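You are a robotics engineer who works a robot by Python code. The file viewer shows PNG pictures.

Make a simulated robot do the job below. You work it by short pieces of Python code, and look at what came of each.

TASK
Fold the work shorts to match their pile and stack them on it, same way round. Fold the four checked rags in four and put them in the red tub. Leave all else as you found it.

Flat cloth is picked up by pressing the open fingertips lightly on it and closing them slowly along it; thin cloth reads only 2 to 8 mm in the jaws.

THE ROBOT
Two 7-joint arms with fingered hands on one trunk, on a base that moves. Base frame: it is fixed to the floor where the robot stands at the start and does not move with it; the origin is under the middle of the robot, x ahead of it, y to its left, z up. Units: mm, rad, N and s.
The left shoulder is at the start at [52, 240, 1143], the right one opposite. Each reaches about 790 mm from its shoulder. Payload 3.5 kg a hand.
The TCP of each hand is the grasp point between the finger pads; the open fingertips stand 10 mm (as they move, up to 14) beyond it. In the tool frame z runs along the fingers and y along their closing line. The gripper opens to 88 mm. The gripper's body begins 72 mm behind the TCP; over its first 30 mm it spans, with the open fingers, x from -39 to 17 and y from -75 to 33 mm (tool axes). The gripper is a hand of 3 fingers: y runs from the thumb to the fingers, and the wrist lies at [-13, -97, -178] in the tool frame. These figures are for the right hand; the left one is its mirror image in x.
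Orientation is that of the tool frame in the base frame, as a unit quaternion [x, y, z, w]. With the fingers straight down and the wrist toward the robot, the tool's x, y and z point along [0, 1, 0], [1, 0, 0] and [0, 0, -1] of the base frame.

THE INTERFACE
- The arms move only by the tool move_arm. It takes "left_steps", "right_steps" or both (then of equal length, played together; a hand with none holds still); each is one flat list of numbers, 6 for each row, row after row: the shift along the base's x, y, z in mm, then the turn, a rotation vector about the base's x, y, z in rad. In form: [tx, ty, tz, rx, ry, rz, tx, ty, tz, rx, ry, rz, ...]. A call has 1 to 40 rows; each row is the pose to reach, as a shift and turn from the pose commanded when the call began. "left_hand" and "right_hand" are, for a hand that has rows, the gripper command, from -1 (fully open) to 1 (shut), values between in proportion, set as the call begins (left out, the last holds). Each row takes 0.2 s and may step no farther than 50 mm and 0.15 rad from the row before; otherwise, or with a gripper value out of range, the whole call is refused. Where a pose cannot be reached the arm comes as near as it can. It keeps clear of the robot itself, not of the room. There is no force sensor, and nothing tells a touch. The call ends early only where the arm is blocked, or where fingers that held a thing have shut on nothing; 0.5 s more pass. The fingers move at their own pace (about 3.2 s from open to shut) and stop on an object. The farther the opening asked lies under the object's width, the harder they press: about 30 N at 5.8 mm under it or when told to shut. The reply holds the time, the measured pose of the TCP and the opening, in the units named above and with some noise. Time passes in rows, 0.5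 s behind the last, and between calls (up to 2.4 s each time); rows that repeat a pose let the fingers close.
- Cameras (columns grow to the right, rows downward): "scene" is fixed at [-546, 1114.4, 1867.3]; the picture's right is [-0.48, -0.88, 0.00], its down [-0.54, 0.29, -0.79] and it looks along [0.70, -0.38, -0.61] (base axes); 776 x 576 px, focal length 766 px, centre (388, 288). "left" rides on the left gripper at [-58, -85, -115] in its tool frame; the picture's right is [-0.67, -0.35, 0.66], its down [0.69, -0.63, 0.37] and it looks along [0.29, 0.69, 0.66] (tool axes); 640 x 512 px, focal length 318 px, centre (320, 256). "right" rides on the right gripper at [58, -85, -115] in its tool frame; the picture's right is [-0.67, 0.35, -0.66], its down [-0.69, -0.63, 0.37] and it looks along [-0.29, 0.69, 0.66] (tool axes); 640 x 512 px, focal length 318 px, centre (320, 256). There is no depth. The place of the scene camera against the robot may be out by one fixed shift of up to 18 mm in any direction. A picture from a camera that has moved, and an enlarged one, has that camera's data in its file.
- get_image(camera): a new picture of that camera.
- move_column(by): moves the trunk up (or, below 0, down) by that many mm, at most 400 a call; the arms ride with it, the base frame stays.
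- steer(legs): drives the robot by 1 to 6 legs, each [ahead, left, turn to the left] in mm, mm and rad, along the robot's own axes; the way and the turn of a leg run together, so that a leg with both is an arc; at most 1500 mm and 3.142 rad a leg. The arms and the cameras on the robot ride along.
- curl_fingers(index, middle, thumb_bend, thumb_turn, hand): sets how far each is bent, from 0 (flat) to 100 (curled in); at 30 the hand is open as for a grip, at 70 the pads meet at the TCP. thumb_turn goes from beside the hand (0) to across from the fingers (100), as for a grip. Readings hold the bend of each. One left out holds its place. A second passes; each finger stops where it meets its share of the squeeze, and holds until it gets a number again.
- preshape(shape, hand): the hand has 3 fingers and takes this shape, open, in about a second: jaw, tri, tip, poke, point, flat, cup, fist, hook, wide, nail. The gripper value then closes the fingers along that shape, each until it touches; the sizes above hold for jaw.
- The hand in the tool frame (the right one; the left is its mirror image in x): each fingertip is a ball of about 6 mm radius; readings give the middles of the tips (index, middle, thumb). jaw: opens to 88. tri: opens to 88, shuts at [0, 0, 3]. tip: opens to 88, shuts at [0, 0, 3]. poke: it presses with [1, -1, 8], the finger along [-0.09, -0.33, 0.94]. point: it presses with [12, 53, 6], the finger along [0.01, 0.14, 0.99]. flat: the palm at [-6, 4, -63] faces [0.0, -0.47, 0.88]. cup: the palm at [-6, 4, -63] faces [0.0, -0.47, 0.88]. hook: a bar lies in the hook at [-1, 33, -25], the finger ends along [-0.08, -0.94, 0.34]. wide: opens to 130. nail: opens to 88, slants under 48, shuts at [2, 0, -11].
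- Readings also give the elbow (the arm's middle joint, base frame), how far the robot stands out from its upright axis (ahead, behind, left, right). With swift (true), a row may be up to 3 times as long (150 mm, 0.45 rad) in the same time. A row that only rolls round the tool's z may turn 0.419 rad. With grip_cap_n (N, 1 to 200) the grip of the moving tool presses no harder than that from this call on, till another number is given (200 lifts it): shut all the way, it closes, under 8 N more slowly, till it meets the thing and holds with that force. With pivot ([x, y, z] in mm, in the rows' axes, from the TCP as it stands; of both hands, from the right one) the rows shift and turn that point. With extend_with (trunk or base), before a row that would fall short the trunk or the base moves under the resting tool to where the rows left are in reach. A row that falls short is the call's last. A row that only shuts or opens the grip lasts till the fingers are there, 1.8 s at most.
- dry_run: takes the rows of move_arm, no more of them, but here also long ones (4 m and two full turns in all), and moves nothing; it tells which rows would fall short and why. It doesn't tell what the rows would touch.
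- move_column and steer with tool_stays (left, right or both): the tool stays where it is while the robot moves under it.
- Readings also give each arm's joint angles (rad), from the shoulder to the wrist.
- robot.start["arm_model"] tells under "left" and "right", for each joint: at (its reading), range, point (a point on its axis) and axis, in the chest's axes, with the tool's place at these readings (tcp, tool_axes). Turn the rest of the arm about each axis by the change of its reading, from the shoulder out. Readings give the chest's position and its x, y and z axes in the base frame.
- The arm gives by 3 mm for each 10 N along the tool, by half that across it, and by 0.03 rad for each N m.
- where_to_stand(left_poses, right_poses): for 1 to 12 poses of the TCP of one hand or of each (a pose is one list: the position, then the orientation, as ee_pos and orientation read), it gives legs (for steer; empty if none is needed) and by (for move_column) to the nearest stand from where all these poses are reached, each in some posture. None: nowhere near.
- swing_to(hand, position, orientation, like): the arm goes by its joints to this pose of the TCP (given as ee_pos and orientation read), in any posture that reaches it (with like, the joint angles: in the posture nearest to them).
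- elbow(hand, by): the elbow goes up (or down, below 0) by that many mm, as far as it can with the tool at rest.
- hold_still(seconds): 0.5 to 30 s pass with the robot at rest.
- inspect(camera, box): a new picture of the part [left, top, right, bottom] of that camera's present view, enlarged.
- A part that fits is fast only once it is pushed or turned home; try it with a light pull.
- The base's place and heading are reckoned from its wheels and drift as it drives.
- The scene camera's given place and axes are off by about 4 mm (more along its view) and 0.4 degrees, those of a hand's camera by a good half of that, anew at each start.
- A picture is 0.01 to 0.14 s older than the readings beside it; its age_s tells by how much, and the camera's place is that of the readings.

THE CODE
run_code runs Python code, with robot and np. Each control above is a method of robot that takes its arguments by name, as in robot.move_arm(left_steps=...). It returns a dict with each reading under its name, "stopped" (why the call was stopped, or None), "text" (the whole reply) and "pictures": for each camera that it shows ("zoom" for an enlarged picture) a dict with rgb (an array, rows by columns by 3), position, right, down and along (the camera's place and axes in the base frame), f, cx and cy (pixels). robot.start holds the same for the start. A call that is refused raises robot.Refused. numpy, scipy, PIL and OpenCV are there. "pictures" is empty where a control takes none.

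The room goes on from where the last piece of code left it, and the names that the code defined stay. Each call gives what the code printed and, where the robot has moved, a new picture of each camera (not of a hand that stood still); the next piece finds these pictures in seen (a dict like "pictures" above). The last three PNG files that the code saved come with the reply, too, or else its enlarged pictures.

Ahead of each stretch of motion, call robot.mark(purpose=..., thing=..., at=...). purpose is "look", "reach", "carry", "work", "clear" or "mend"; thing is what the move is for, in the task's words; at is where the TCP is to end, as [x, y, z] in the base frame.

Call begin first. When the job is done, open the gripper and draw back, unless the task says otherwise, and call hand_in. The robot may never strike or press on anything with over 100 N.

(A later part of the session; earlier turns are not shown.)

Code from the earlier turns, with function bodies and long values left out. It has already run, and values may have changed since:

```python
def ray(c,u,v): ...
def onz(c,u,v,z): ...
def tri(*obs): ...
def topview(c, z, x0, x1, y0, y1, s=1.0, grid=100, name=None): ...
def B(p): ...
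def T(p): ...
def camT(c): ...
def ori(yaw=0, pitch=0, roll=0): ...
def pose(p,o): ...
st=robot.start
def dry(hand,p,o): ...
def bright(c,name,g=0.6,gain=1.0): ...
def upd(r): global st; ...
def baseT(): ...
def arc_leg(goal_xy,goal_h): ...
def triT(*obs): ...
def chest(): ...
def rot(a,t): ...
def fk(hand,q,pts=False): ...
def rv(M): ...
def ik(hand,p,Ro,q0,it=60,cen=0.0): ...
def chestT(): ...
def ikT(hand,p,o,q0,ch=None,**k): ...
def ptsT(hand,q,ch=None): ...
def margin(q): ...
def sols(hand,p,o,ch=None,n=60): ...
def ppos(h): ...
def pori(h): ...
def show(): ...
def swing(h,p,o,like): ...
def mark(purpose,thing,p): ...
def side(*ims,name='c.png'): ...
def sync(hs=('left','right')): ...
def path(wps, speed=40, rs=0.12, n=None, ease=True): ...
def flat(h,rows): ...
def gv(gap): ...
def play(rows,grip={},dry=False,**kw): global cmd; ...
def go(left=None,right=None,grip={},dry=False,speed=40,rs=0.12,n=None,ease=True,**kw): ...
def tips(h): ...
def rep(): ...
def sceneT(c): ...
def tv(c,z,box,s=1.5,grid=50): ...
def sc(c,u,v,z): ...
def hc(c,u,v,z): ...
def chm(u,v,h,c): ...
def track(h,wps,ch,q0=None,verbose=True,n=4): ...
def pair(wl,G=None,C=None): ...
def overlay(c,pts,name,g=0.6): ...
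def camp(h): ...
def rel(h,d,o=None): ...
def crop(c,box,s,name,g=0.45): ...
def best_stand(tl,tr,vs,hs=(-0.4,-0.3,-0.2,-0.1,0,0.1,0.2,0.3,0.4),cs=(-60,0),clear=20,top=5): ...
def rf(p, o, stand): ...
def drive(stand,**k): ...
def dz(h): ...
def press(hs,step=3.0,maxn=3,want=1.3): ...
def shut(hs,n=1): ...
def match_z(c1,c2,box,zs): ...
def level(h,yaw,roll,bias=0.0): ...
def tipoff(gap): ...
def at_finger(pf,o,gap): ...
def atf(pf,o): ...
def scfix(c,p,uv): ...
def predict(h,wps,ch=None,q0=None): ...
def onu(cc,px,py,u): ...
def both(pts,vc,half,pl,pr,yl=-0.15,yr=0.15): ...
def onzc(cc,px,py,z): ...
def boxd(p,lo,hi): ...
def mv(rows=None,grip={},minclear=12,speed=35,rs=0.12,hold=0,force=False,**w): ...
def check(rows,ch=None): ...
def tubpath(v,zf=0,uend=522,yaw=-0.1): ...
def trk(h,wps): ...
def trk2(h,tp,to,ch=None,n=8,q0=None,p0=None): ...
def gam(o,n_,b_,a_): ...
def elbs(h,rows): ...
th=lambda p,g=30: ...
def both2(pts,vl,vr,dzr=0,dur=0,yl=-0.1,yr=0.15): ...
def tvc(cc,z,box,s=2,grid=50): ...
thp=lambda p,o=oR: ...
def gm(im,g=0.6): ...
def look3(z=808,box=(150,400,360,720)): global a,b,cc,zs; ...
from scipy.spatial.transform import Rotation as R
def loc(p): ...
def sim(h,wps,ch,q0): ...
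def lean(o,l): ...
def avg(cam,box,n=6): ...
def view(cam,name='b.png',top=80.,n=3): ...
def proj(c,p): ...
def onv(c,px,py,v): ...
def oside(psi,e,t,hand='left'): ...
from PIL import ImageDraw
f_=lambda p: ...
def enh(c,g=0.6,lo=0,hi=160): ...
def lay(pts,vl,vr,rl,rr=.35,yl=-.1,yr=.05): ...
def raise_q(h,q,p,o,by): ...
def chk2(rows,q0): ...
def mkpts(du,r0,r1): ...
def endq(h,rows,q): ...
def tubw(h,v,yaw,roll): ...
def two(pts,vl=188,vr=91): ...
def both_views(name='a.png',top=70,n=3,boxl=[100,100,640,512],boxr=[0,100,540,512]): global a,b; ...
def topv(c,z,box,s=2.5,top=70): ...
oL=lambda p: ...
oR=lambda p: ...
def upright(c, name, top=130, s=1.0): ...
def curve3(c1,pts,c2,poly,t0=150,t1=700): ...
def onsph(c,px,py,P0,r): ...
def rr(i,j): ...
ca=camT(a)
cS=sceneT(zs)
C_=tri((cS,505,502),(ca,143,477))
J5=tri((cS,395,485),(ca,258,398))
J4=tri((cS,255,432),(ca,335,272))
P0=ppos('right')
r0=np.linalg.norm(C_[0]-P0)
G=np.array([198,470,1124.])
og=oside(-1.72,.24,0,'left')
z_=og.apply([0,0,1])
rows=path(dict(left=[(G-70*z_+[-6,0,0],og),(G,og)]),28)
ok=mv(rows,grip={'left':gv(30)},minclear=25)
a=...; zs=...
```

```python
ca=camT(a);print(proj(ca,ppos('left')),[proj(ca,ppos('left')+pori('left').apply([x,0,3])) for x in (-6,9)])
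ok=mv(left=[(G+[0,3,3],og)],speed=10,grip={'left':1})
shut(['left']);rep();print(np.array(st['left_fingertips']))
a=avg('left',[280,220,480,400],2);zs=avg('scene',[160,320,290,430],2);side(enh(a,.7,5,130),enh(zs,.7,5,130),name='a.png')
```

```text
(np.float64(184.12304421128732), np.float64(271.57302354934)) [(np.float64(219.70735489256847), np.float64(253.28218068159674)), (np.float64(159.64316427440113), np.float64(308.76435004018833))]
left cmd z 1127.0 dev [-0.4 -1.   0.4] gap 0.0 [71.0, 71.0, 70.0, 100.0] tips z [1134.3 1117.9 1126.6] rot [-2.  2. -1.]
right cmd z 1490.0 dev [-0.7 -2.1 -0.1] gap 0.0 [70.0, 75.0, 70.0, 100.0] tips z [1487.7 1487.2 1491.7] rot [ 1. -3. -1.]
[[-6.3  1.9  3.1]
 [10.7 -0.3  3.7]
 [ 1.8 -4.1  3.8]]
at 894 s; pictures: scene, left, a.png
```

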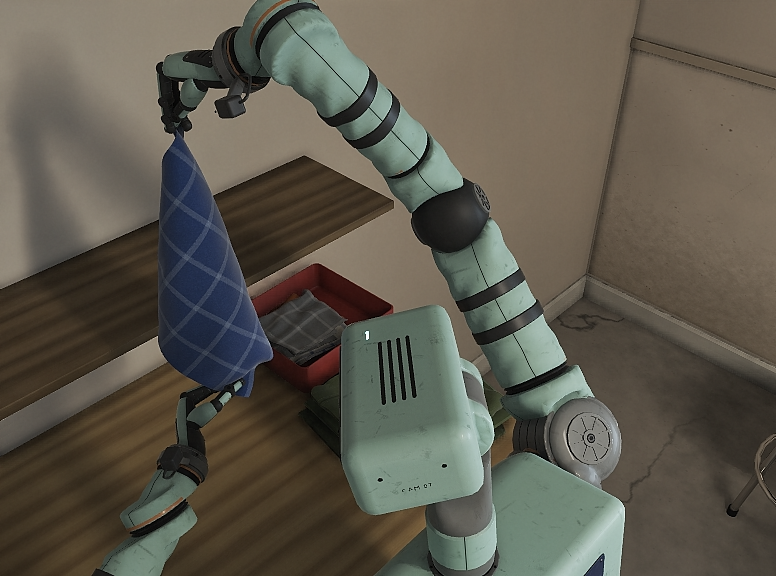

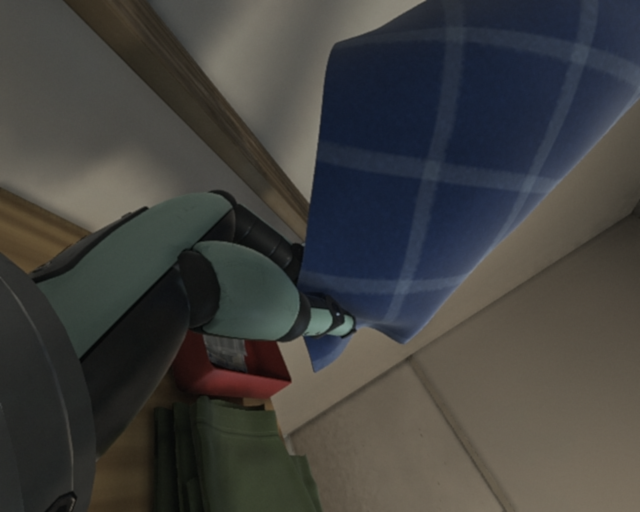

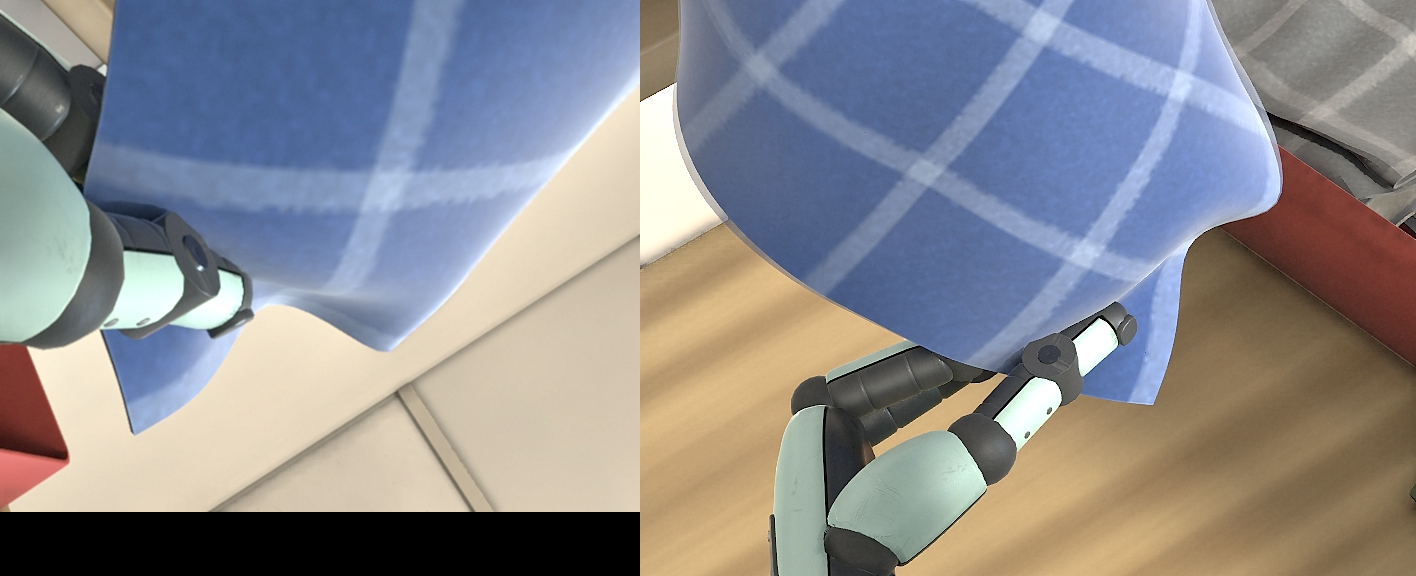

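```python
for tw,psi,e_ in ((-1.2,-1.1,-.3),(-1.4,-1.0,-.2),(-1.0,-1.1,-.4)):
    L=[((195,540,1180),oside(-1.6,.1,tw*.45,'left')),((195,600,1260),oside(-1.35,-.1,tw*.85,'left')),((225,595,1335),oside(psi,e_,tw,'left'))]
    Rr=[((290,380,1440),ori(.2,.4,.3)),((320,290,1290),ori(.15,.3,.6)),((295,370,1110),ori(.1,.3,.8))]
    rows=path(dict(left=L,right=Rr),35,.12);w,qe=check(rows)
    print(tw,psi,e_,w,qe,chk2(rows,{})[2],[round(np.linalg.norm(a_[0]-b_[0])) for a_,b_ in zip(rows['left'],rows['right'])])
    print(robot.dry_run(left_steps=flat('left',rows['left']),right_steps=flat('right',rows['right']))['text'][:150])
```

```text
-1.2 -1.1 -0.3 [(70, 'left', 'elbow', 'bottles', 0), (50, 'right', 'knuckle', 'shelf', 16)] {'left': (array([ 2.74,  1.2 , -2.  ,  1.65,  2.7 , -1.21,  3.  ]), array([ -83.,  899., 1407.])), 'right': (array([ 0.96,  1.06, -0.43,  1.85,  1.59, -0.92,  1.11]), array([ -22.,   55., 1077.]))} {'left': (0.0, np.float64(3.6)), 'right': (0.59, np.float64(0.0))} [362, 351, 340, 330, 322, 316, 315, 320, 329, 336, 334, 331, 328, 325, 324, 324, 326]
every row is in reach
left fingertips at the last pose, as now bent (base frame): [[215.0, 1025.0, 1336.0], [204.0, 1016.0, 1330.0], [209.0, 1019.0, 1
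-1.4 -1.0 -0.2 [(69, 'left', 'elbow', 'bottles', 0), (50, 'right', 'knuckle', 'shelf', 17)] {'left': (array([ 2.89,  1.16, -2.25,  1.68,  2.86, -1.04,  3.  ]), array([-106.,  889., 1425.])), 'right': (array([ 0.96,  1.06, -0.43,  1.85,  1.59, -0.92,  1.11]), array([ -22.,   55., 1077.]))} {'left': (0.0, np.float64(6.8)), 'right': (0.59, np.float64(0.0))} [364, 355, 346, 335, 326, 320, 316, 316, 321, 329, 336, 334, 330, 327, 324, 323, 324, 326]
left hand would fall short: row 18 (row 18: joint 5, 7 at its end (1 is at the shoulder); short by 5.0 mm and 0.035 rad; another posture of the arm re
-1.0 -1.1 -0.4 [(72, 'left', 'elbow', 'bottles', 0), (50, 'right', 'knuckle', 'shelf', 15)] {'left': (array([ 2.68,  1.19, -1.88,  1.67,  2.53, -1.31,  3.  ]), array([ -74.,  898., 1403.])), 'right': (array([ 0.96,  1.07, -0.43,  1.85,  1.59, -0.92,  1.11]), array([ -22.,   55., 1078.]))} {'left': (0.0, np.float64(4.5)), 'right': (0.6, np.float64(0.0))} [359, 345, 333, 323, 317, 315, 319, 328, 335, 334, 331, 328, 325, 324, 324, 326]
every row is in reach
left fingertips at the last pose, as now bent (base frame): [[215.0, 1024.0, 1336.0], [204.0, 1017.0, 1328.0], [209.0, 1019.0, 1
at 894 s; pictures: scene
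```

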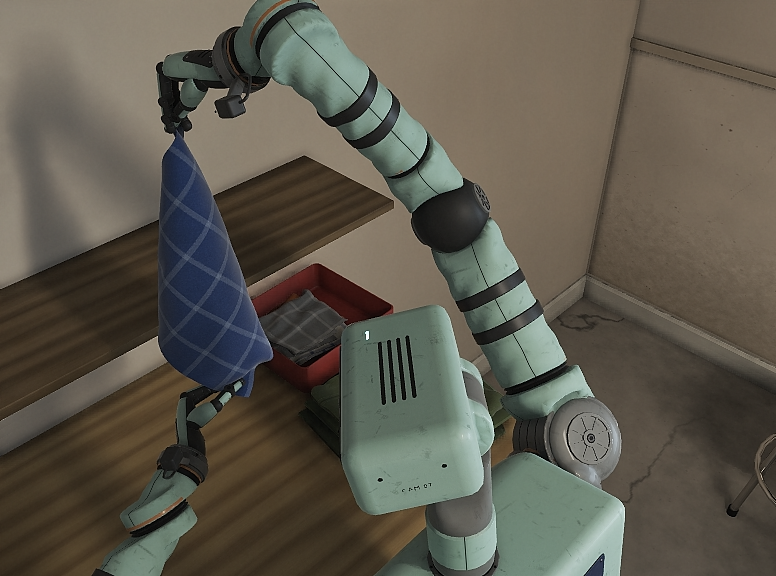

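```python
mark('work','blue checked rag',(200,610,1270))
L=[((192,545,1185),oside(-1.6,.1,-.4,'left')),((190,615,1270),oside(-1.35,-.15,-.8,'left'))]
Rr=[((285,365,1450),ori(.2,.4,.3)),((300,285,1275),ori(.15,.3,.6))]
rows=path(dict(left=L,right=Rr),33,.12);print(chk2(rows,{}),[round(np.linalg.norm(a_[0]-b_[0])) for a_,b_ in zip(rows['left'],rows['right'])])
ok=mv(rows)
rep();print(np.array(st['left_fingertips']),np.array(st['right_fingertips']))
zs=avg('scene',[80,230,380,500],2);enh(zs,.7,5,130).save('a.png')
```

```text
([(74, 'left', 'elbow', 'bottles', 0), (200, 'right', 'knuckle', 'shelf', 10)], {'left': (np.float64(1009.0), array([ -60.,  997., 1269.])), 'right': (np.float64(1191.0), array([  -8.,   56., 1191.]))}, {'left': (0.17, np.float64(0.1)), 'right': (0.61, np.float64(0.0))}) [359, 347, 339, 335, 331, 328, 328, 331, 336, 344, 348]
left cmd z 1270.0 dev [ 0.  -2.1  0.2] gap 0.0 [70.0, 71.0, 70.0, 100.0] tips z [1272.7 1263.3 1271.5] rot [ 2. -3.  2.]
right cmd z 1275.0 dev [-0.  -1.5 -0.3] gap 0.0 [73.0, 75.0, 70.0, 100.0] tips z [1276.7 1269.2 1280.6] rot [ 1.  0. -1.]
[[-6.3  1.9  3.1]
 [ 8.3  1.2  2.4]
 [ 0.8 -3.3  3.2]] [[ 5.5 -3.2  0. ]
 [-8.3 -6.9 -1.3]
 [-2.2 13.8 -3.8]]
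at 899 s; pictures: scene, right, left, a.png
```

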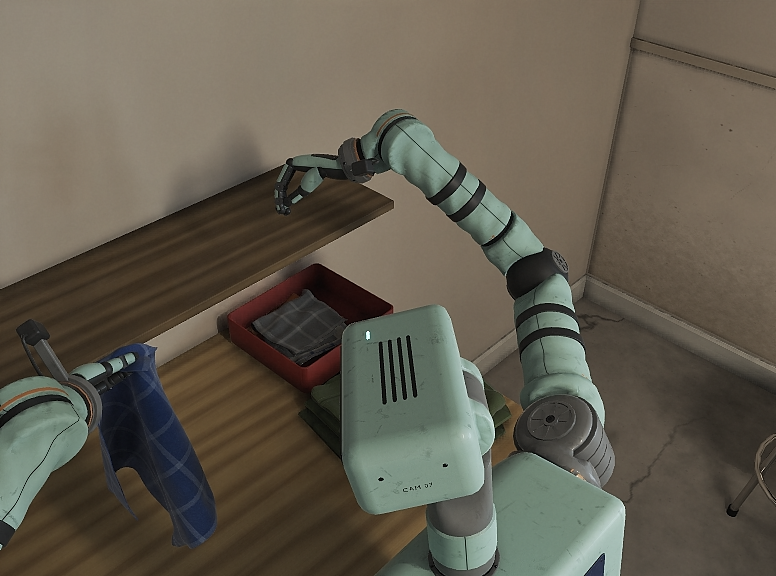

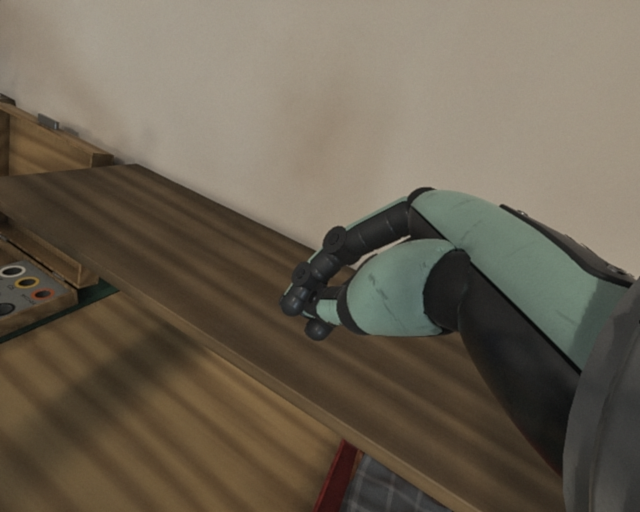

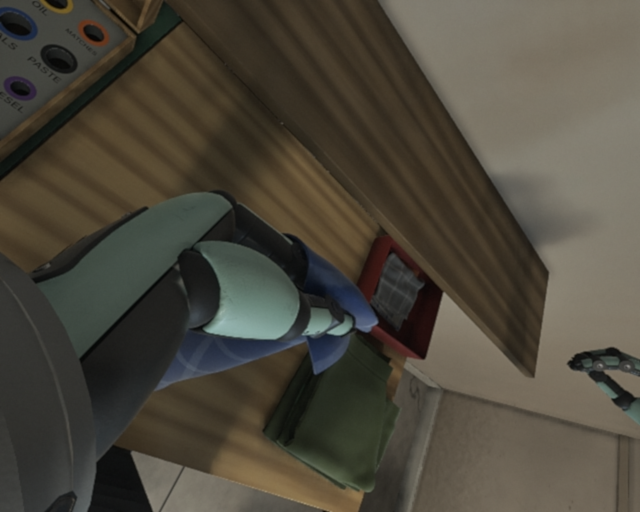

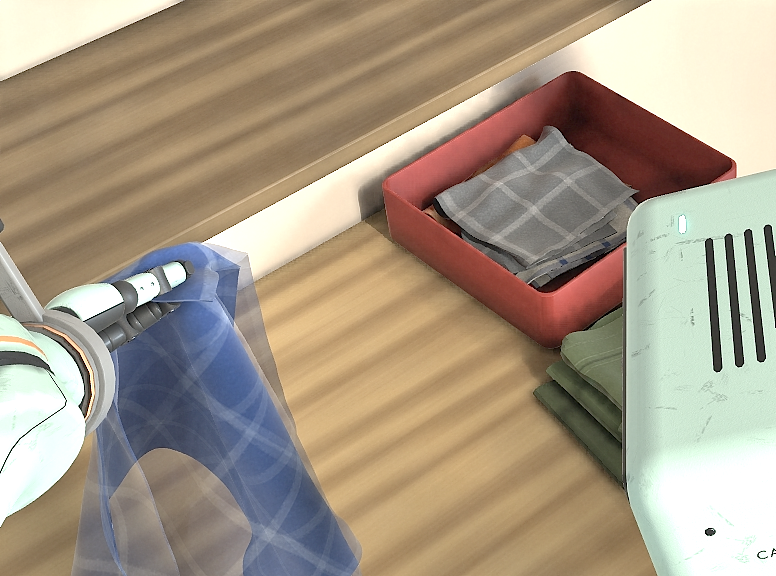

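```python
zs=avg('scene',[40,320,300,576],2);enh(zs,.7,5,130).save('a.png')
a=avg('left',[100,180,420,440],2);enh(a,.7,5,130).save('b.png')
```

```text
at 904 s; pictures: a.png, b.png
```

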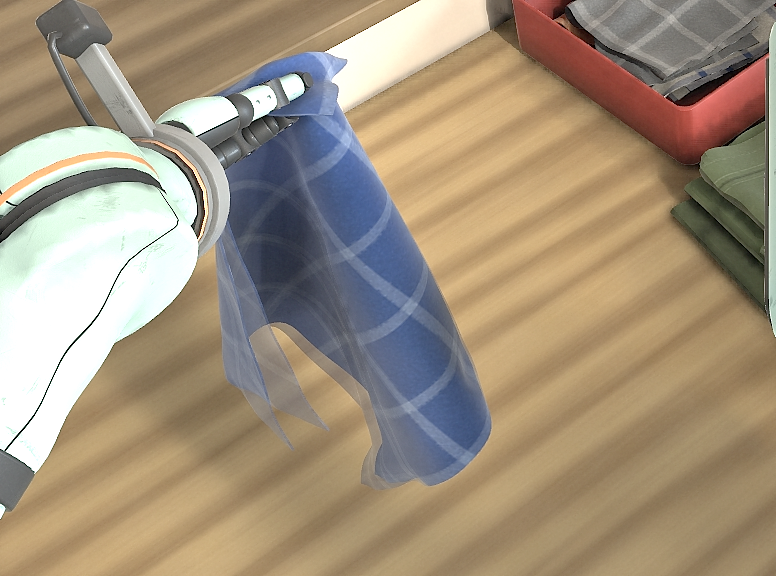

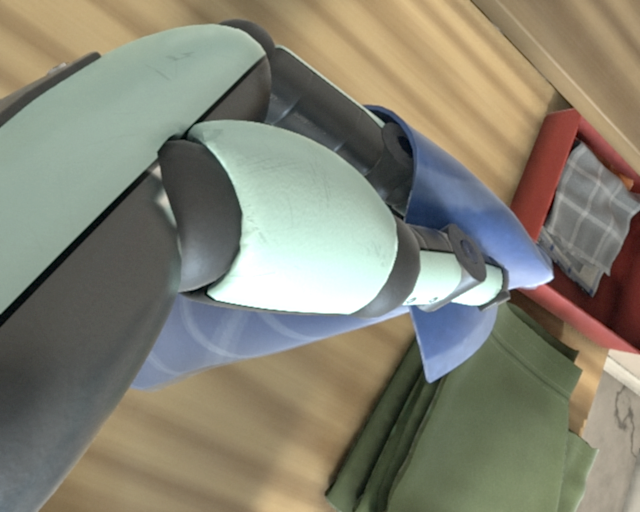

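```python
mark('reach','blue checked rag corner',(270,540,1075))
rows=path(dict(left=[((215,600,1335),oside(-1.35,-.2,-.8,'left'))],right=[((235,370,1110),ori(.15,.3,1.0))]),25,.1);print(chk2(rows,{}))
ok=mv(rows,grip={'right':gv(32)})
robot.hold_still(seconds=1.5)
rep();print(np.array(st['left_fingertips']),np.array(st['right_fingertips']))
```

```text
([(205, 'left', 'knuckle', 'shelf', 0), (97, 'right', 'knuckle', 'shelf', 7)], {'left': (np.float64(1257.0), array([ -16.,  958., 1284.])), 'right': (np.float64(1040.0), array([ -63.,   39., 1040.]))}, {'left': (0.13, np.float64(0.1)), 'right': (0.51, np.float64(0.0))})
left cmd z 1335.0 dev [-0.2 -1.5  0.4] gap 0.0 [70.0, 71.0, 70.0, 100.0] tips z [1337.8 1328.4 1336.6] rot [-5. -0. -1.]
right cmd z 1110.0 dev [ 0.3 -1.9 -0.2] gap 32.4 [55.0, 55.0, 56.0, 100.0] tips z [1118.8 1107.5 1101.3] rot [-3. -4. -5.]
[[-6.3  1.9  3.1]
 [ 8.3  1.2  2.4]
 [ 0.8 -3.3  3.2]] [[  4.8  22.4   3. ]
 [ -9.1  21.5   2.7]
 [ -0.1 -23.4   2.7]]
at 910 s; pictures: scene, right, left
```

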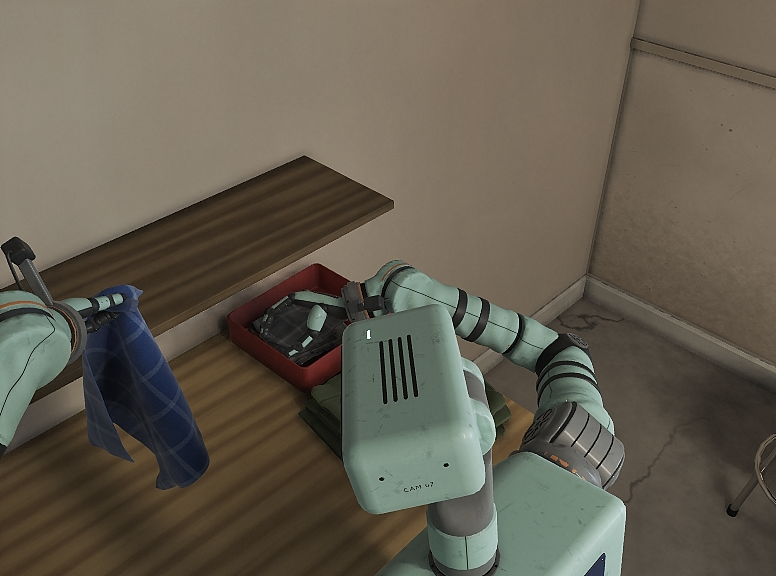

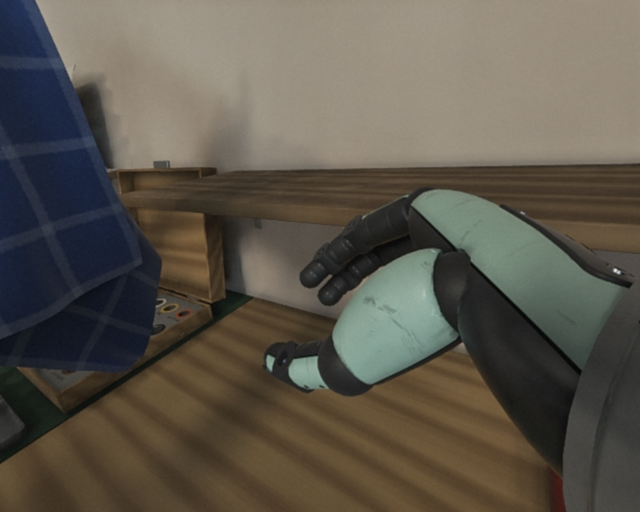

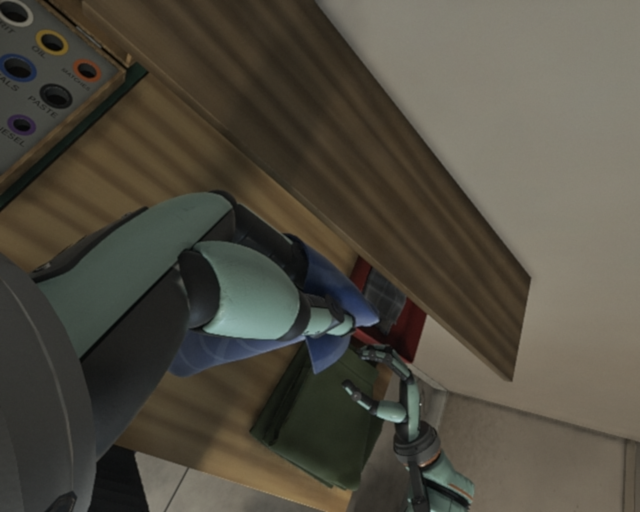

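```python
b=avg('right',[0,100,200,400],2);enh(b,.7,5,130).save('b.png');cb=camT(b)
zs=avg('scene',[60,270,260,510],2);enh(zs,.7,5,130).save('a.png')
```

```text
at 911 s; pictures: b.png, a.png
```

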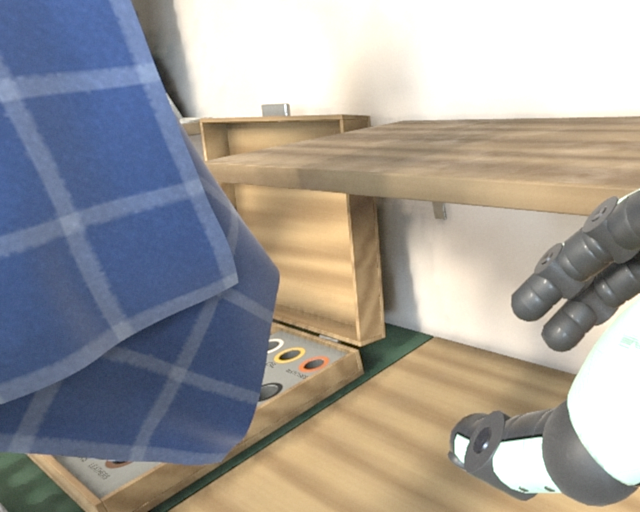

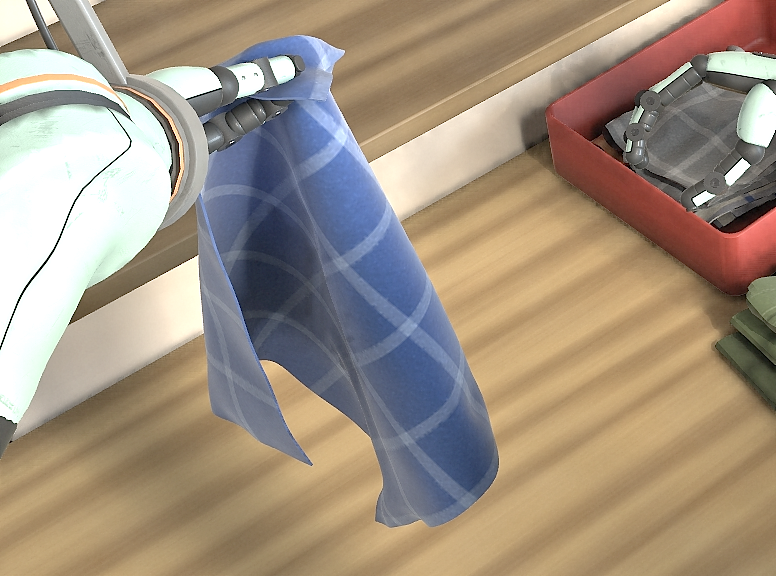

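```python
from scipy.optimize import least_squares
def gridfit(c,obs,x0,s=48.5):
    # obs: [((i,j),(px,py))]; flat patch
    best=None
    for seed in range(30):
        r0=R.random(random_state=seed).as_rotvec()
        def f(x):
            M=R.from_rotvec(x[3:]).as_matrix();return np.concatenate([np.array(proj(c,x[:3]+M@[i*s,j*s,0]))-uv for (i,j),uv in obs])
        r=least_squares(f,np.r_[x0,r0]);M=R.from_rotvec(r.x[3:]).as_matrix()
        key=(round(r.cost,0),tuple(r.x[:3].round(0)),tuple(M[:,0].round(2)),tuple(M[:,1].round(2)))
        best=(best or set())|{key}
    return sorted(best)[:3]
for k in gridfit(cb,[((0,0),(238,282)),((1,0),(200,185)),((2,0),(155,72)),((0,1),(125,334)),((1,1),(68,222)),((2,1),(5,88))],[250,540,1070]):print(np.array(k[0]),np.array(k[1]),np.array(k[2]),np.array(k[3]))
P0=ppos('left');print(onsph(cb,238,282,P0,268))
cS=sceneT(zs);cS['position']=cS['position']+np.array([2,-9,8])
print('A',onsph(cS,312,465,P0,268),'left silhouette',onsph(cS,212,412,P0,272))
```

```text
6.0 [ 252.  547. 1102.] [-0.04  0.02  1.  ] [-1.    0.02 -0.04]
8607.0 [ 320.  751. 1073.] [-0.05  0.02  1.  ] [-0.99  0.16 -0.05]
10629.0 [ 333.  770. 1059.] [-0.05  0.08  1.  ] [-0.97  0.23 -0.07]
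(array([ 187.,  407., 1150.]), array([ 287.,  620., 1078.]))
A (array([ -28.,  712., 1352.]), array([ 222.,  633., 1070.])) left silhouette (array([ -15.,  735., 1388.]), array([ 287.,  656., 1080.]))
at 911 s; pictures: none, as the robot has not moved
```

```python
pl0=ppos('left').copy();pl1=np.array([185,600,1335.]);Rz=R.from_rotvec([0,0,-.65])
f_=lambda p:pl1+Rz.apply(np.array(p)-pl0)
Bp=f_([254,550,1100]);e2p=Rz.apply([-1,.02,0]);Gp=Bp+20*e2p+[0,0,20];og=oside(2.3,.08,0,'right');pre=Gp-78*e2p+[0,-6,-4];print(Bp.round(),Gp.round(),pre.round())
rows=path(dict(left=[((200,600,1335),oside(-1.7,-.2,-.8,'left')),(pl1,oside(-2.0,-.2,-.8,'left'))],right=[((245,440,1112),oside(1.9,-.15,.1,'right')),(pre,og)]),30,.09);print(chk2(rows,{}))
mark('reach','blue checked rag corner',Gp)
ok=mv(rows)
if ok:
    robot.hold_still(seconds=1.0);rep()
```

```text
[ 187.  538. 1100.] [ 171.  550. 1120.] [ 232.  496. 1116.]
([(231, 'left', 'knuckle', 'shelf', 9), (43, 'right', 'wrist', 'shelf', 12)], {'left': (np.float64(1252.0), array([  20.,  936., 1252.])), 'right': (np.float64(997.0), array([  32.,  179., 1000.]))}, {'left': (0.09, np.float64(0.1)), 'right': (0.22, np.float64(0.0))})
left cmd z 1335.0 dev [ 0.1 -0.6  0. ] gap 0.0 [70.0, 71.0, 70.0, 100.0] tips z [1337.4 1328.  1335.1] rot [-3.  1.  1.]
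right cmd z 1115.6 dev [-0.1 -1.  -0.5] gap 32.4 [55.0, 55.0, 56.0, 100.0] tips z [1120.  1106.2 1115.3] rot [-2.  4. -5.]
at 916 s; pictures: scene, right, left
```

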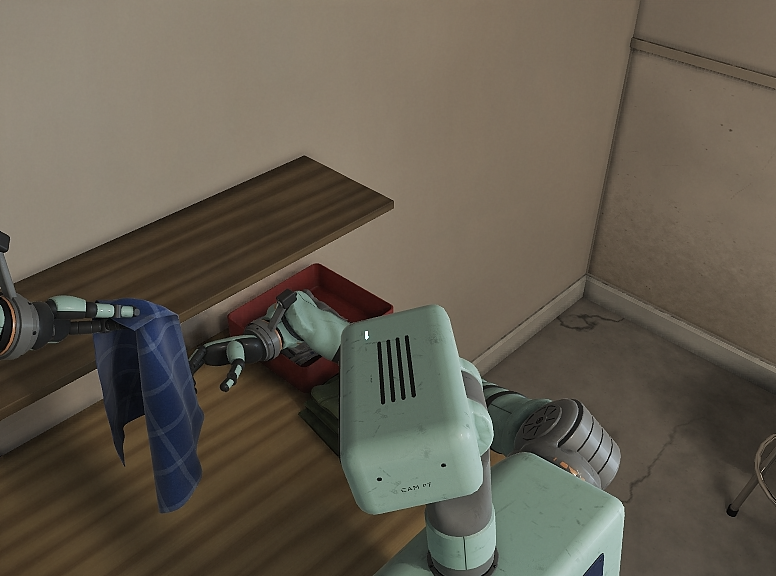

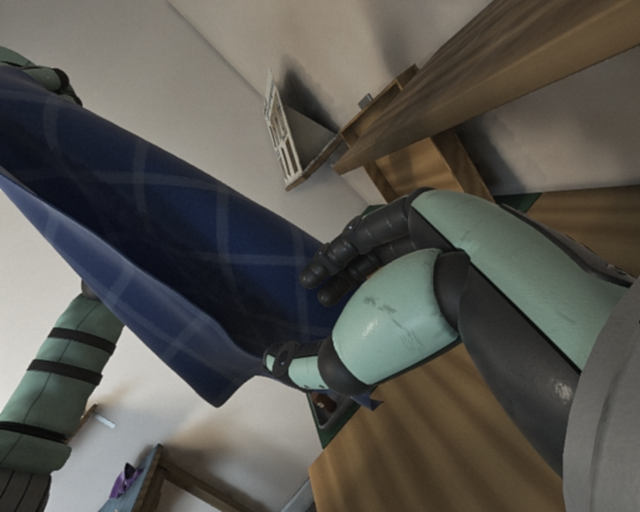

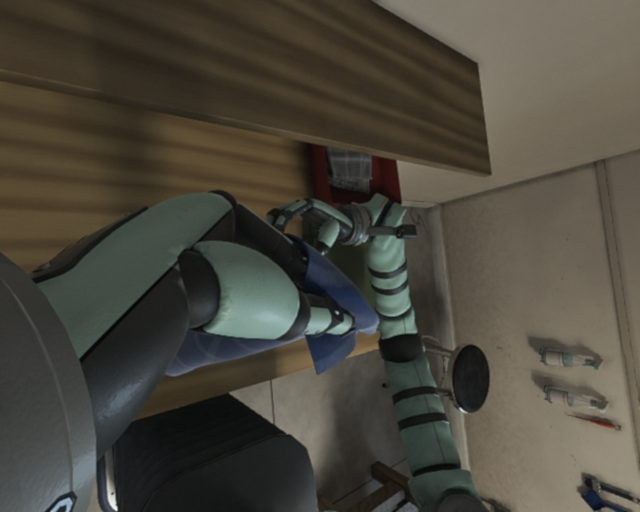

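```python
b=avg('right',[100,230,340,430],3);enh(b,.7,3,110).save('b.png');cb=camT(b)
zs=avg('scene',[130,330,280,490],3);enh(zs,.7,5,130).save('a.png')
```

```text
at 916 s; pictures: b.png, a.png
```

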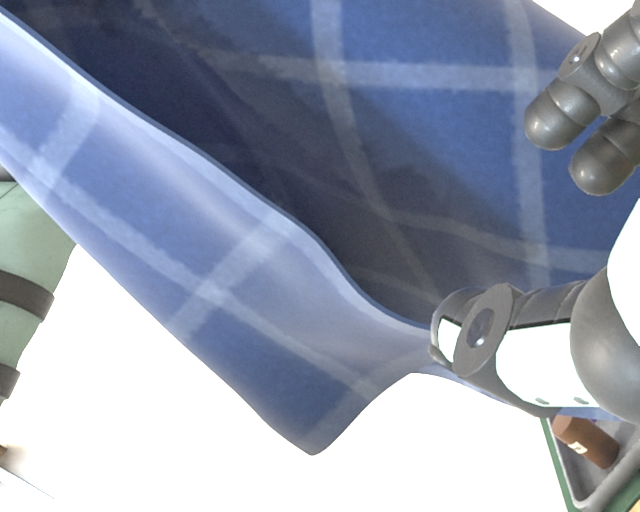

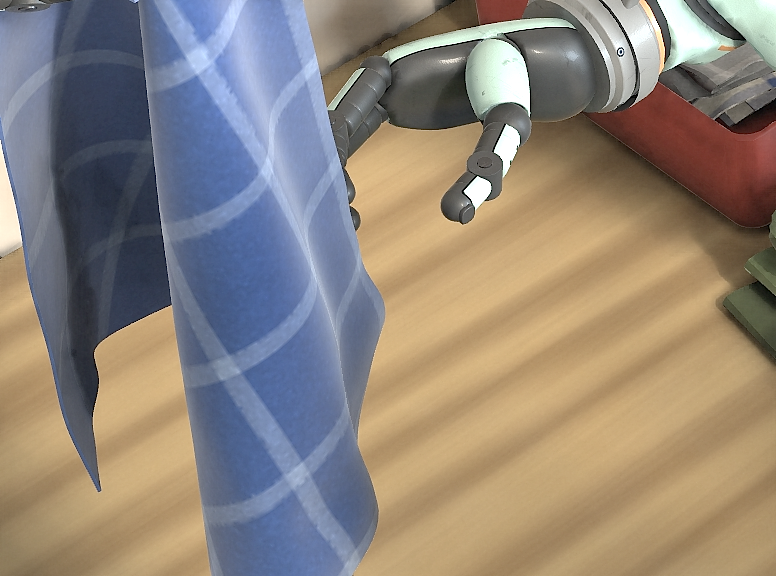

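```python
tp=tips('right');cS,e=scfix(zs,tp[2],(458,205));print(e.round(1))
Is=enh(zs,.7,5,130);ds=ImageDraw.Draw(Is)
for (px,py),col in (((100,90),'red'),((283,215),'cyan'),((430,328),'yellow'),((215,293),'green'),((375,393),'magenta')):
    o,d=ray(cb,px,py)
    for t in range(160,280,15):
        p=o+d*t;x,y=proj(cS,p);ds.ellipse([x-2,y-2,x+2,y+2],fill=col);ds.text((x+4,y),str(t),fill='white')
    print(col,[(t,(o+d*t).round(),np.linalg.norm(o+d*t-ppos('left')).round()) for t in (190,205,220,235)])
Is.save('a.png')
```

```text
[  3.9 -10.4   8.7]
red [(190, array([ 192.,  529., 1192.]), np.float64(159.0)), (205, array([ 188.,  544., 1194.]), np.float64(152.0)), (220, array([ 183.,  558., 1196.]), np.float64(145.0)), (235, array([ 179.,  572., 1199.]), np.float64(139.0))]
cyan [(190, array([ 194.,  531., 1148.]), np.float64(199.0)), (205, array([ 189.,  545., 1147.]), np.float64(196.0)), (220, array([ 185.,  560., 1145.]), np.float64(194.0)), (235, array([ 181.,  574., 1144.]), np.float64(193.0))]
yellow [(190, array([ 196.,  524., 1108.]), np.float64(239.0)), (205, array([ 191.,  537., 1104.]), np.float64(239.0)), (220, array([ 187.,  551., 1099.]), np.float64(240.0)), (235, array([ 183.,  565., 1095.]), np.float64(242.0))]
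green [(190, array([ 175.,  524., 1148.]), np.float64(202.0)), (205, array([ 169.,  538., 1147.]), np.float64(198.0)), (220, array([ 163.,  552., 1146.]), np.float64(196.0)), (235, array([ 157.,  566., 1144.]), np.float64(196.0))]
magenta [(190, array([ 179.,  519., 1110.]), np.float64(239.0)), (205, array([ 174.,  532., 1105.]), np.float64(240.0)), (220, array([ 169.,  545., 1101.]), np.float64(241.0)), (235, array([ 163.,  558., 1097.]), np.float64(243.0))]
at 916 s; pictures: a.png
```

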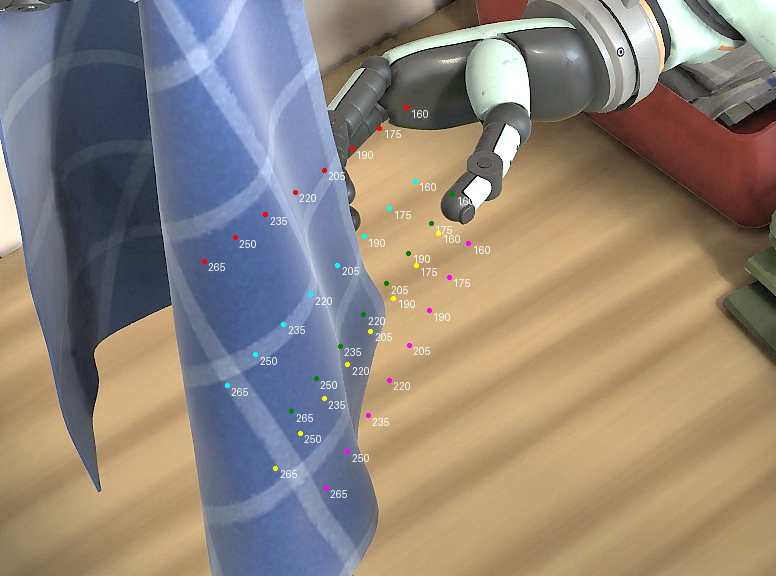

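```python
G=np.array([178,549,1121.])
ok=mv(right=[(G,og)],speed=22)
if ok:
    b=avg('right',[170,230,400,420],2);enh(b,.7,3,110).save('a.png')
    shut(['right']);rep();print(np.array(st['right_fingertips']))
    b=avg('right',[170,230,400,420],2);enh(b,.7,3,110).save('b.png')
    zs=avg('scene',[130,330,280,490],2);enh(zs,.7,5,130).save('c.png')
```

```text
left cmd z 1335.0 dev [ 0.1 -1.2  0.4] gap 0.0 [70.0, 71.0, 70.0, 100.0] tips z [1337.8 1328.4 1335.5] rot [-4.  1.  3.]
right cmd z 1121.0 dev [ 0.  -1.1  0. ] gap 0.0 [66.0, 70.0, 70.0, 100.0] tips z [1126.2 1111.  1121.5] rot [-3.  2. -5.]
[[  5.    5.2   3.4]
 [-10.4   2.1   4.8]
 [  0.1  -5.1   4.8]]
at 921 s; pictures: scene, right, a.png, b.png, c.png
```

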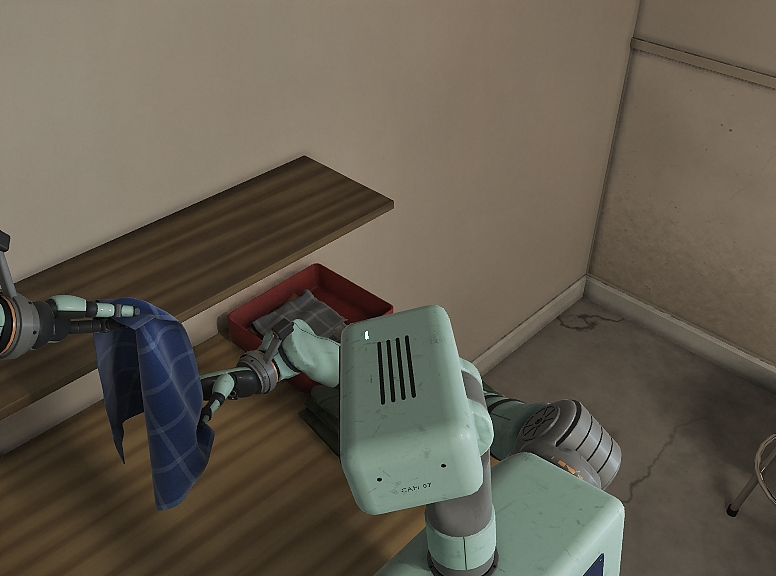

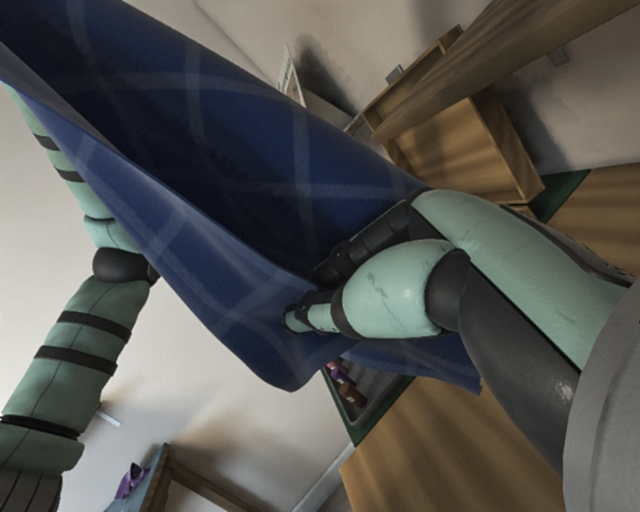

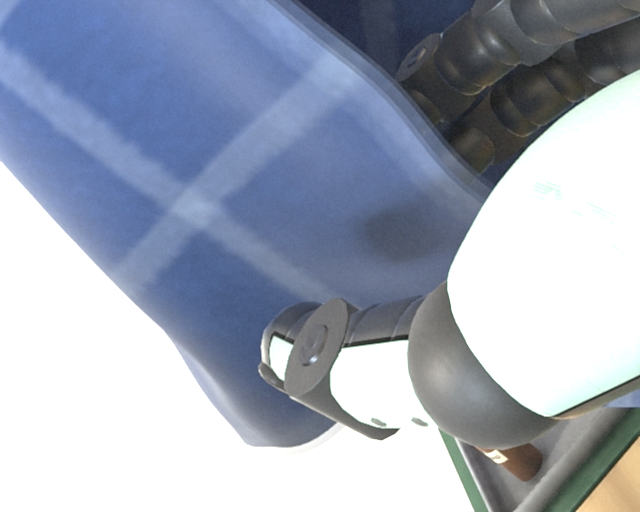

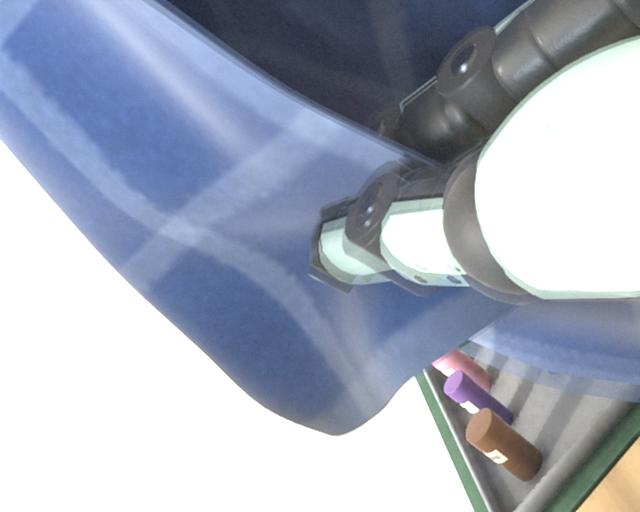

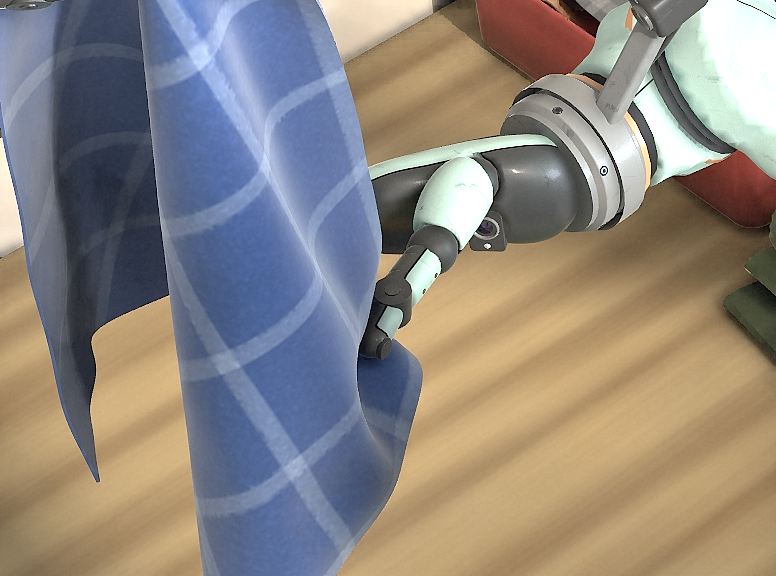

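```python
mark('work','blue checked rag',(195,410,1135))
L=[((190,625,1255),oside(-1.95,-.15,-.9,'left')),((195,640,1135),oside(-1.85,-.2,-1.1,'left'))]
Rr=[((190,452,1122),oside(1.85,-.55,0,'right')),((195,407,1135),ori(.1,.15,.15))]
rows=path(dict(left=L,right=Rr),30,.11);w,qe=check(rows);print(w,qe,chk2(rows,{})[2],[round(np.linalg.norm(a_[0]-b_[0])) for a_,b_ in zip(rows['left'],rows['right'])])
PL=[(205,1078,-1.1,-.2),(230,1050,-1.1,-.25),(295,993,-1.05,-.3),(368,922,-1.0,-.35),(420,880,-1.0,-.4),(348,876,-1.2,-.4),(297,860,-1.3,-.45),(240,838,-1.35,-.5)]
r2={'left':rows['left']+[((np.array([u,640,z])),oside(-1.85,e_,t,'left')) for u,z,t,e_ in PL]}
print(chk2(r2,{}));print(elbs('left',r2['left'])[-10:])
ok=mv(rows)
if ok:
    robot.hold_still(seconds=.5);rep();print(np.array(st['left_fingertips']),np.array(st['right_fingertips']))
```

```text
[(127, 'left', 'back', 'shelf', 16), (59, 'right', 'elbow', 'pile', 0)] {'left': (array([ 1.31,  1.32, -0.81,  1.84,  2.56, -1.35,  2.19]), array([ -21.,  995., 1179.])), 'right': (array([ 1.6 ,  1.15, -0.88,  2.19,  1.74, -1.77,  1.88]), array([  17.,   86., 1215.]))} {'left': (0.09, np.float64(0.1)), 'right': (0.32, np.float64(0.0))} [218, 215, 214, 214, 215, 217, 218, 218, 219, 220, 222, 224, 226, 228, 230, 232, 233]
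([(0, 'left', 'wrist', 'shelf', 20)], {'left': (np.float64(1076.0), array([-166.,  541., 1398.]))}, {'left': (0.0, np.float64(870.0))})
[[ -20.  994. 1181.]
 [ -21.  995. 1179.]
 [ -19.  994. 1151.]
 [  -3.  981. 1139.]
 [  30.  941. 1105.]
 [  69.  863. 1076.]
 [  94.  746. 1092.]
 [-183.  490. 1339.]
 [-169.  531. 1389.]
 [-166.  541. 1398.]]
left cmd z 1135.0 dev [-0.4 -1.2 -0.5] gap 0.0 [70.0, 71.0, 70.0, 100.0] tips z [1134.9 1129.8 1135.3] rot [ 5. -3. -3.]
right cmd z 1135.0 dev [ 0.6 -1.2  0.5] gap 0.0 [67.0, 73.0, 70.0, 100.0] tips z [1133.3 1131.9 1132.8] rot [ 4. -2. -4.]
[[-5.6  1.7  2.8]
 [ 8.7  0.3  2.6]
 [ 1.6 -2.2  2.1]] [[ 6.   5.3  4. ]
 [-9.  -3.9  1.7]
 [ 2.1 -0.5  3. ]]
at 926 s; pictures: scene, right, left
```

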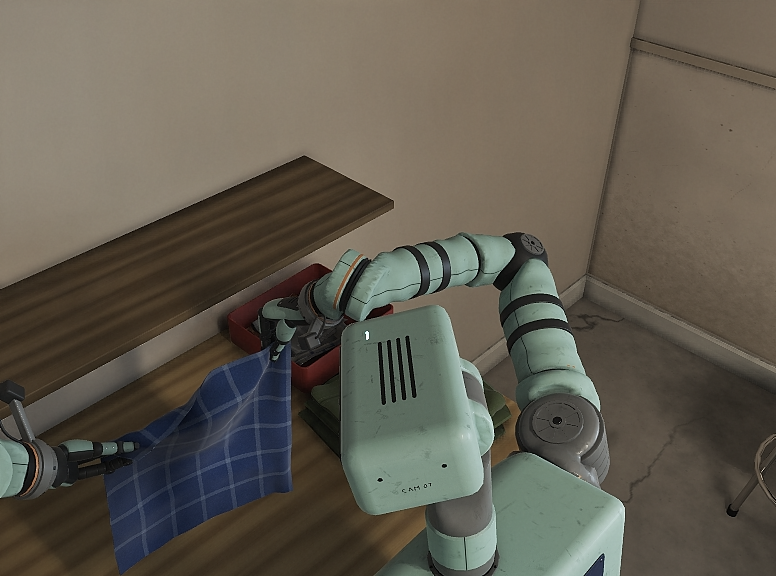

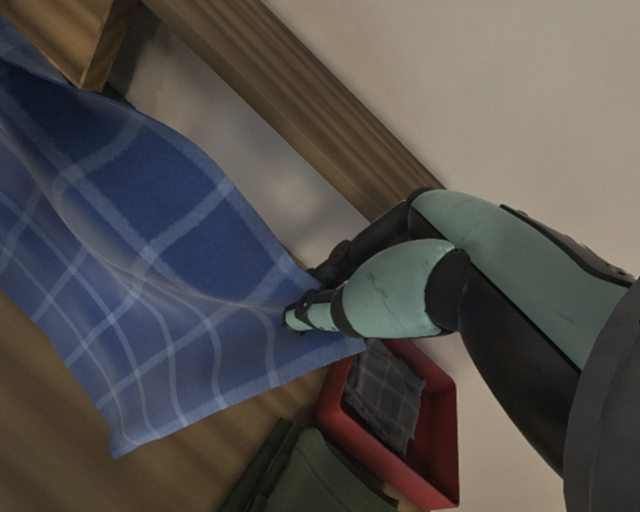

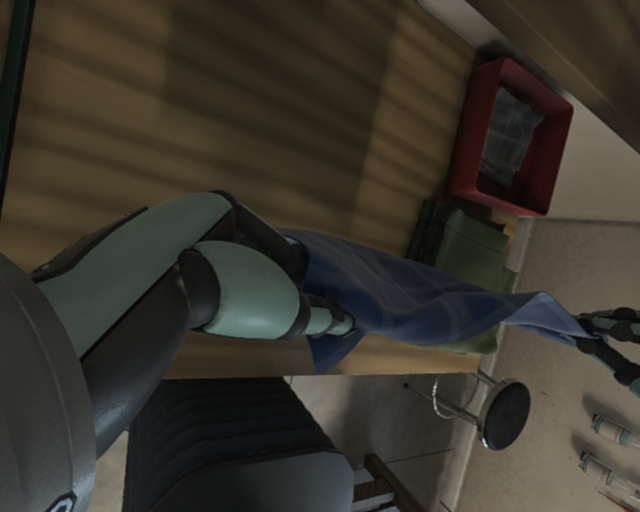

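```python
s_=seen['scene'];cS=sceneT(s_);cS['position']=cS['position']+np.array([3,-10,8]);cb=camT(seen['right'])
print('bottom right',tri((cS,292,492),(cb,114,459)),'top right',tri((cS,290,344),(cb,365,350)))
print('bottom left',onsph(cS,121,574,ppos('left'),272))
E0=160
PL=[(3,1075,-1.85,-.2,-1.1,.15),(30,1048,-1.8,-.25,-1.1,.1),(93,990,-1.65,-.3,-1.1,0),(165,920,-1.5,-.38,-1.1,0),(203,889,-1.45,-.42,-1.1,0)]
PB=[(183,883,-1.5,-.42,-1.15,.15),(145,875,-1.6,-.45,-1.2,.3),(98,860,-1.7,-.48,-1.3,.35),(62,846,-1.8,-.5,-1.35,.38)]
def layb(P,vl,vr,dzl=0,dul=0):
    return dict(left=[([E0+du+dul,vl,z+dzl],oside(ps,e_,t,'left')) for du,z,ps,e_,t,p in P],right=[([E0+du,vr,z],ori(.1,p,.15)) for du,z,ps,e_,t,p in P])
rows=path(layb(PL+PB+[(36,836,-1.85,-.5,-1.35,.4)],640,404),35);w,qe=check(rows);print(len(rows['left']),w,qe,chk2(rows,{}));print(elbs('left',rows['left'])[:,2])
print(robot.dry_run(left_steps=flat('left',rows['left']),right_steps=flat('right',rows['right']))['text'][:200])
```

```text
bottom right (array([168.4, 420.7, 866.7]), [0.2, 0.2]) top right (array([ 181. ,  384.7, 1155.7]), [1.7, 1.7])
bottom left (array([ -32.,  750., 1235.]), array([228., 690., 869.]))
17 [(16, 'left', 'knuckle', 'table', 16), (46, 'right', 'palm', 'pile', 16)] {'left': (array([ 1.07,  1.04, -1.17,  1.72,  1.92, -1.16,  2.25]), array([   5.,  960., 1075.])), 'right': (array([ 0.67,  0.87, -1.03,  2.16,  0.26, -1.31,  1.8 ]), array([-63.,  83., 973.]))} ([(16, 'left', 'knuckle', 'table', 16), (46, 'right', 'palm', 'pile', 16)], {'left': (np.float64(1075.0), array([   5.,  960., 1075.])), 'right': (np.float64(973.0), array([-63.,  83., 973.]))}, {'left': (0.33, np.float64(0.0)), 'right': (0.15, np.float64(0.1))})
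[1175. 1166. 1156. 1145. 1134. 1123. 1112. 1102. 1091. 1079. 1075. 1076. 1078. 1080. 1080. 1077. 1075.]
every row is in reach
left fingertips at the last pose, as now bent (base frame): [[174.0, 1055.0, 835.0], [159.0, 1056.0, 833.0], [166.0, 1054.0, 837.0]]
right fingertips at the last pose, as now ben
at 927 s; pictures: scene
```

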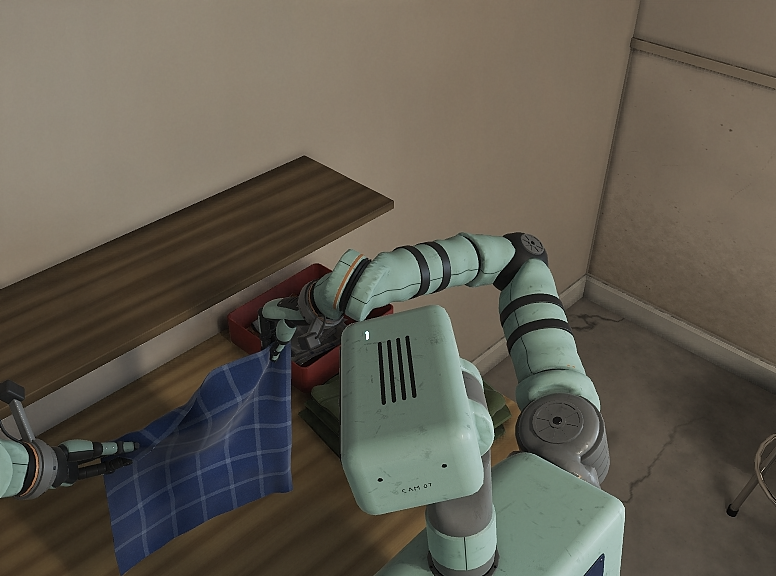

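```python
E0=165
Lf=[((E0-13,645,1053),oside(-1.85,-.2,-1.1,'left')),((E0+17,645,1026),oside(-1.8,-.25,-1.1,'left')),((E0+80,645,972),oside(-1.65,-.3,-1.1,'left')),((E0+148,645,908),oside(-1.5,-.38,-1.1,'left')),((E0+183,645,884),oside(-1.45,-.42,-1.1,'left'))]
Rf=[((E0+25,412,1074),ori(.1,.15,.15)),((E0+46,411,1046),ori(.1,.1,.15)),((E0+99,410,990),ori(.1,0,.15)),((E0+163,409,921),ori(.1,0,.15)),((E0+198,409,891),ori(.1,0,.15))]
mark('work','blue checked rag',(E0+198,409,891))
ok=mv(left=Lf,right=Rf,speed=32,grip_cap_n=12)
rep();print(np.array(st['left_fingertips']),np.array(st['right_fingertips']))
look3(804,(100,400,360,720))
```

```text
left cmd z 884.0 dev [-0.6 -1.3 -0.1] gap 0.0 [70.0, 71.0, 70.0, 100.0] tips z [883.1 877.9 885.3] rot [ 2.  4. -5.]
right cmd z 891.0 dev [-0.5 -1.4 -0.6] gap 0.0 [65.0, 73.0, 32.0, 100.0] tips z [885.9 886.  887.7] rot [-1.  1. -1.]
[[-4.9  2.2  2.5]
 [ 8.7  0.9  4.1]
 [ 1.2 -3.9  3.2]] [[ 7.9  6.   5.7]
 [-9.8 -4.   3. ]
 [ 2.1 -0.5  3. ]]
at 930 s; pictures: scene, right, left, c.png, a.png, b.png
```

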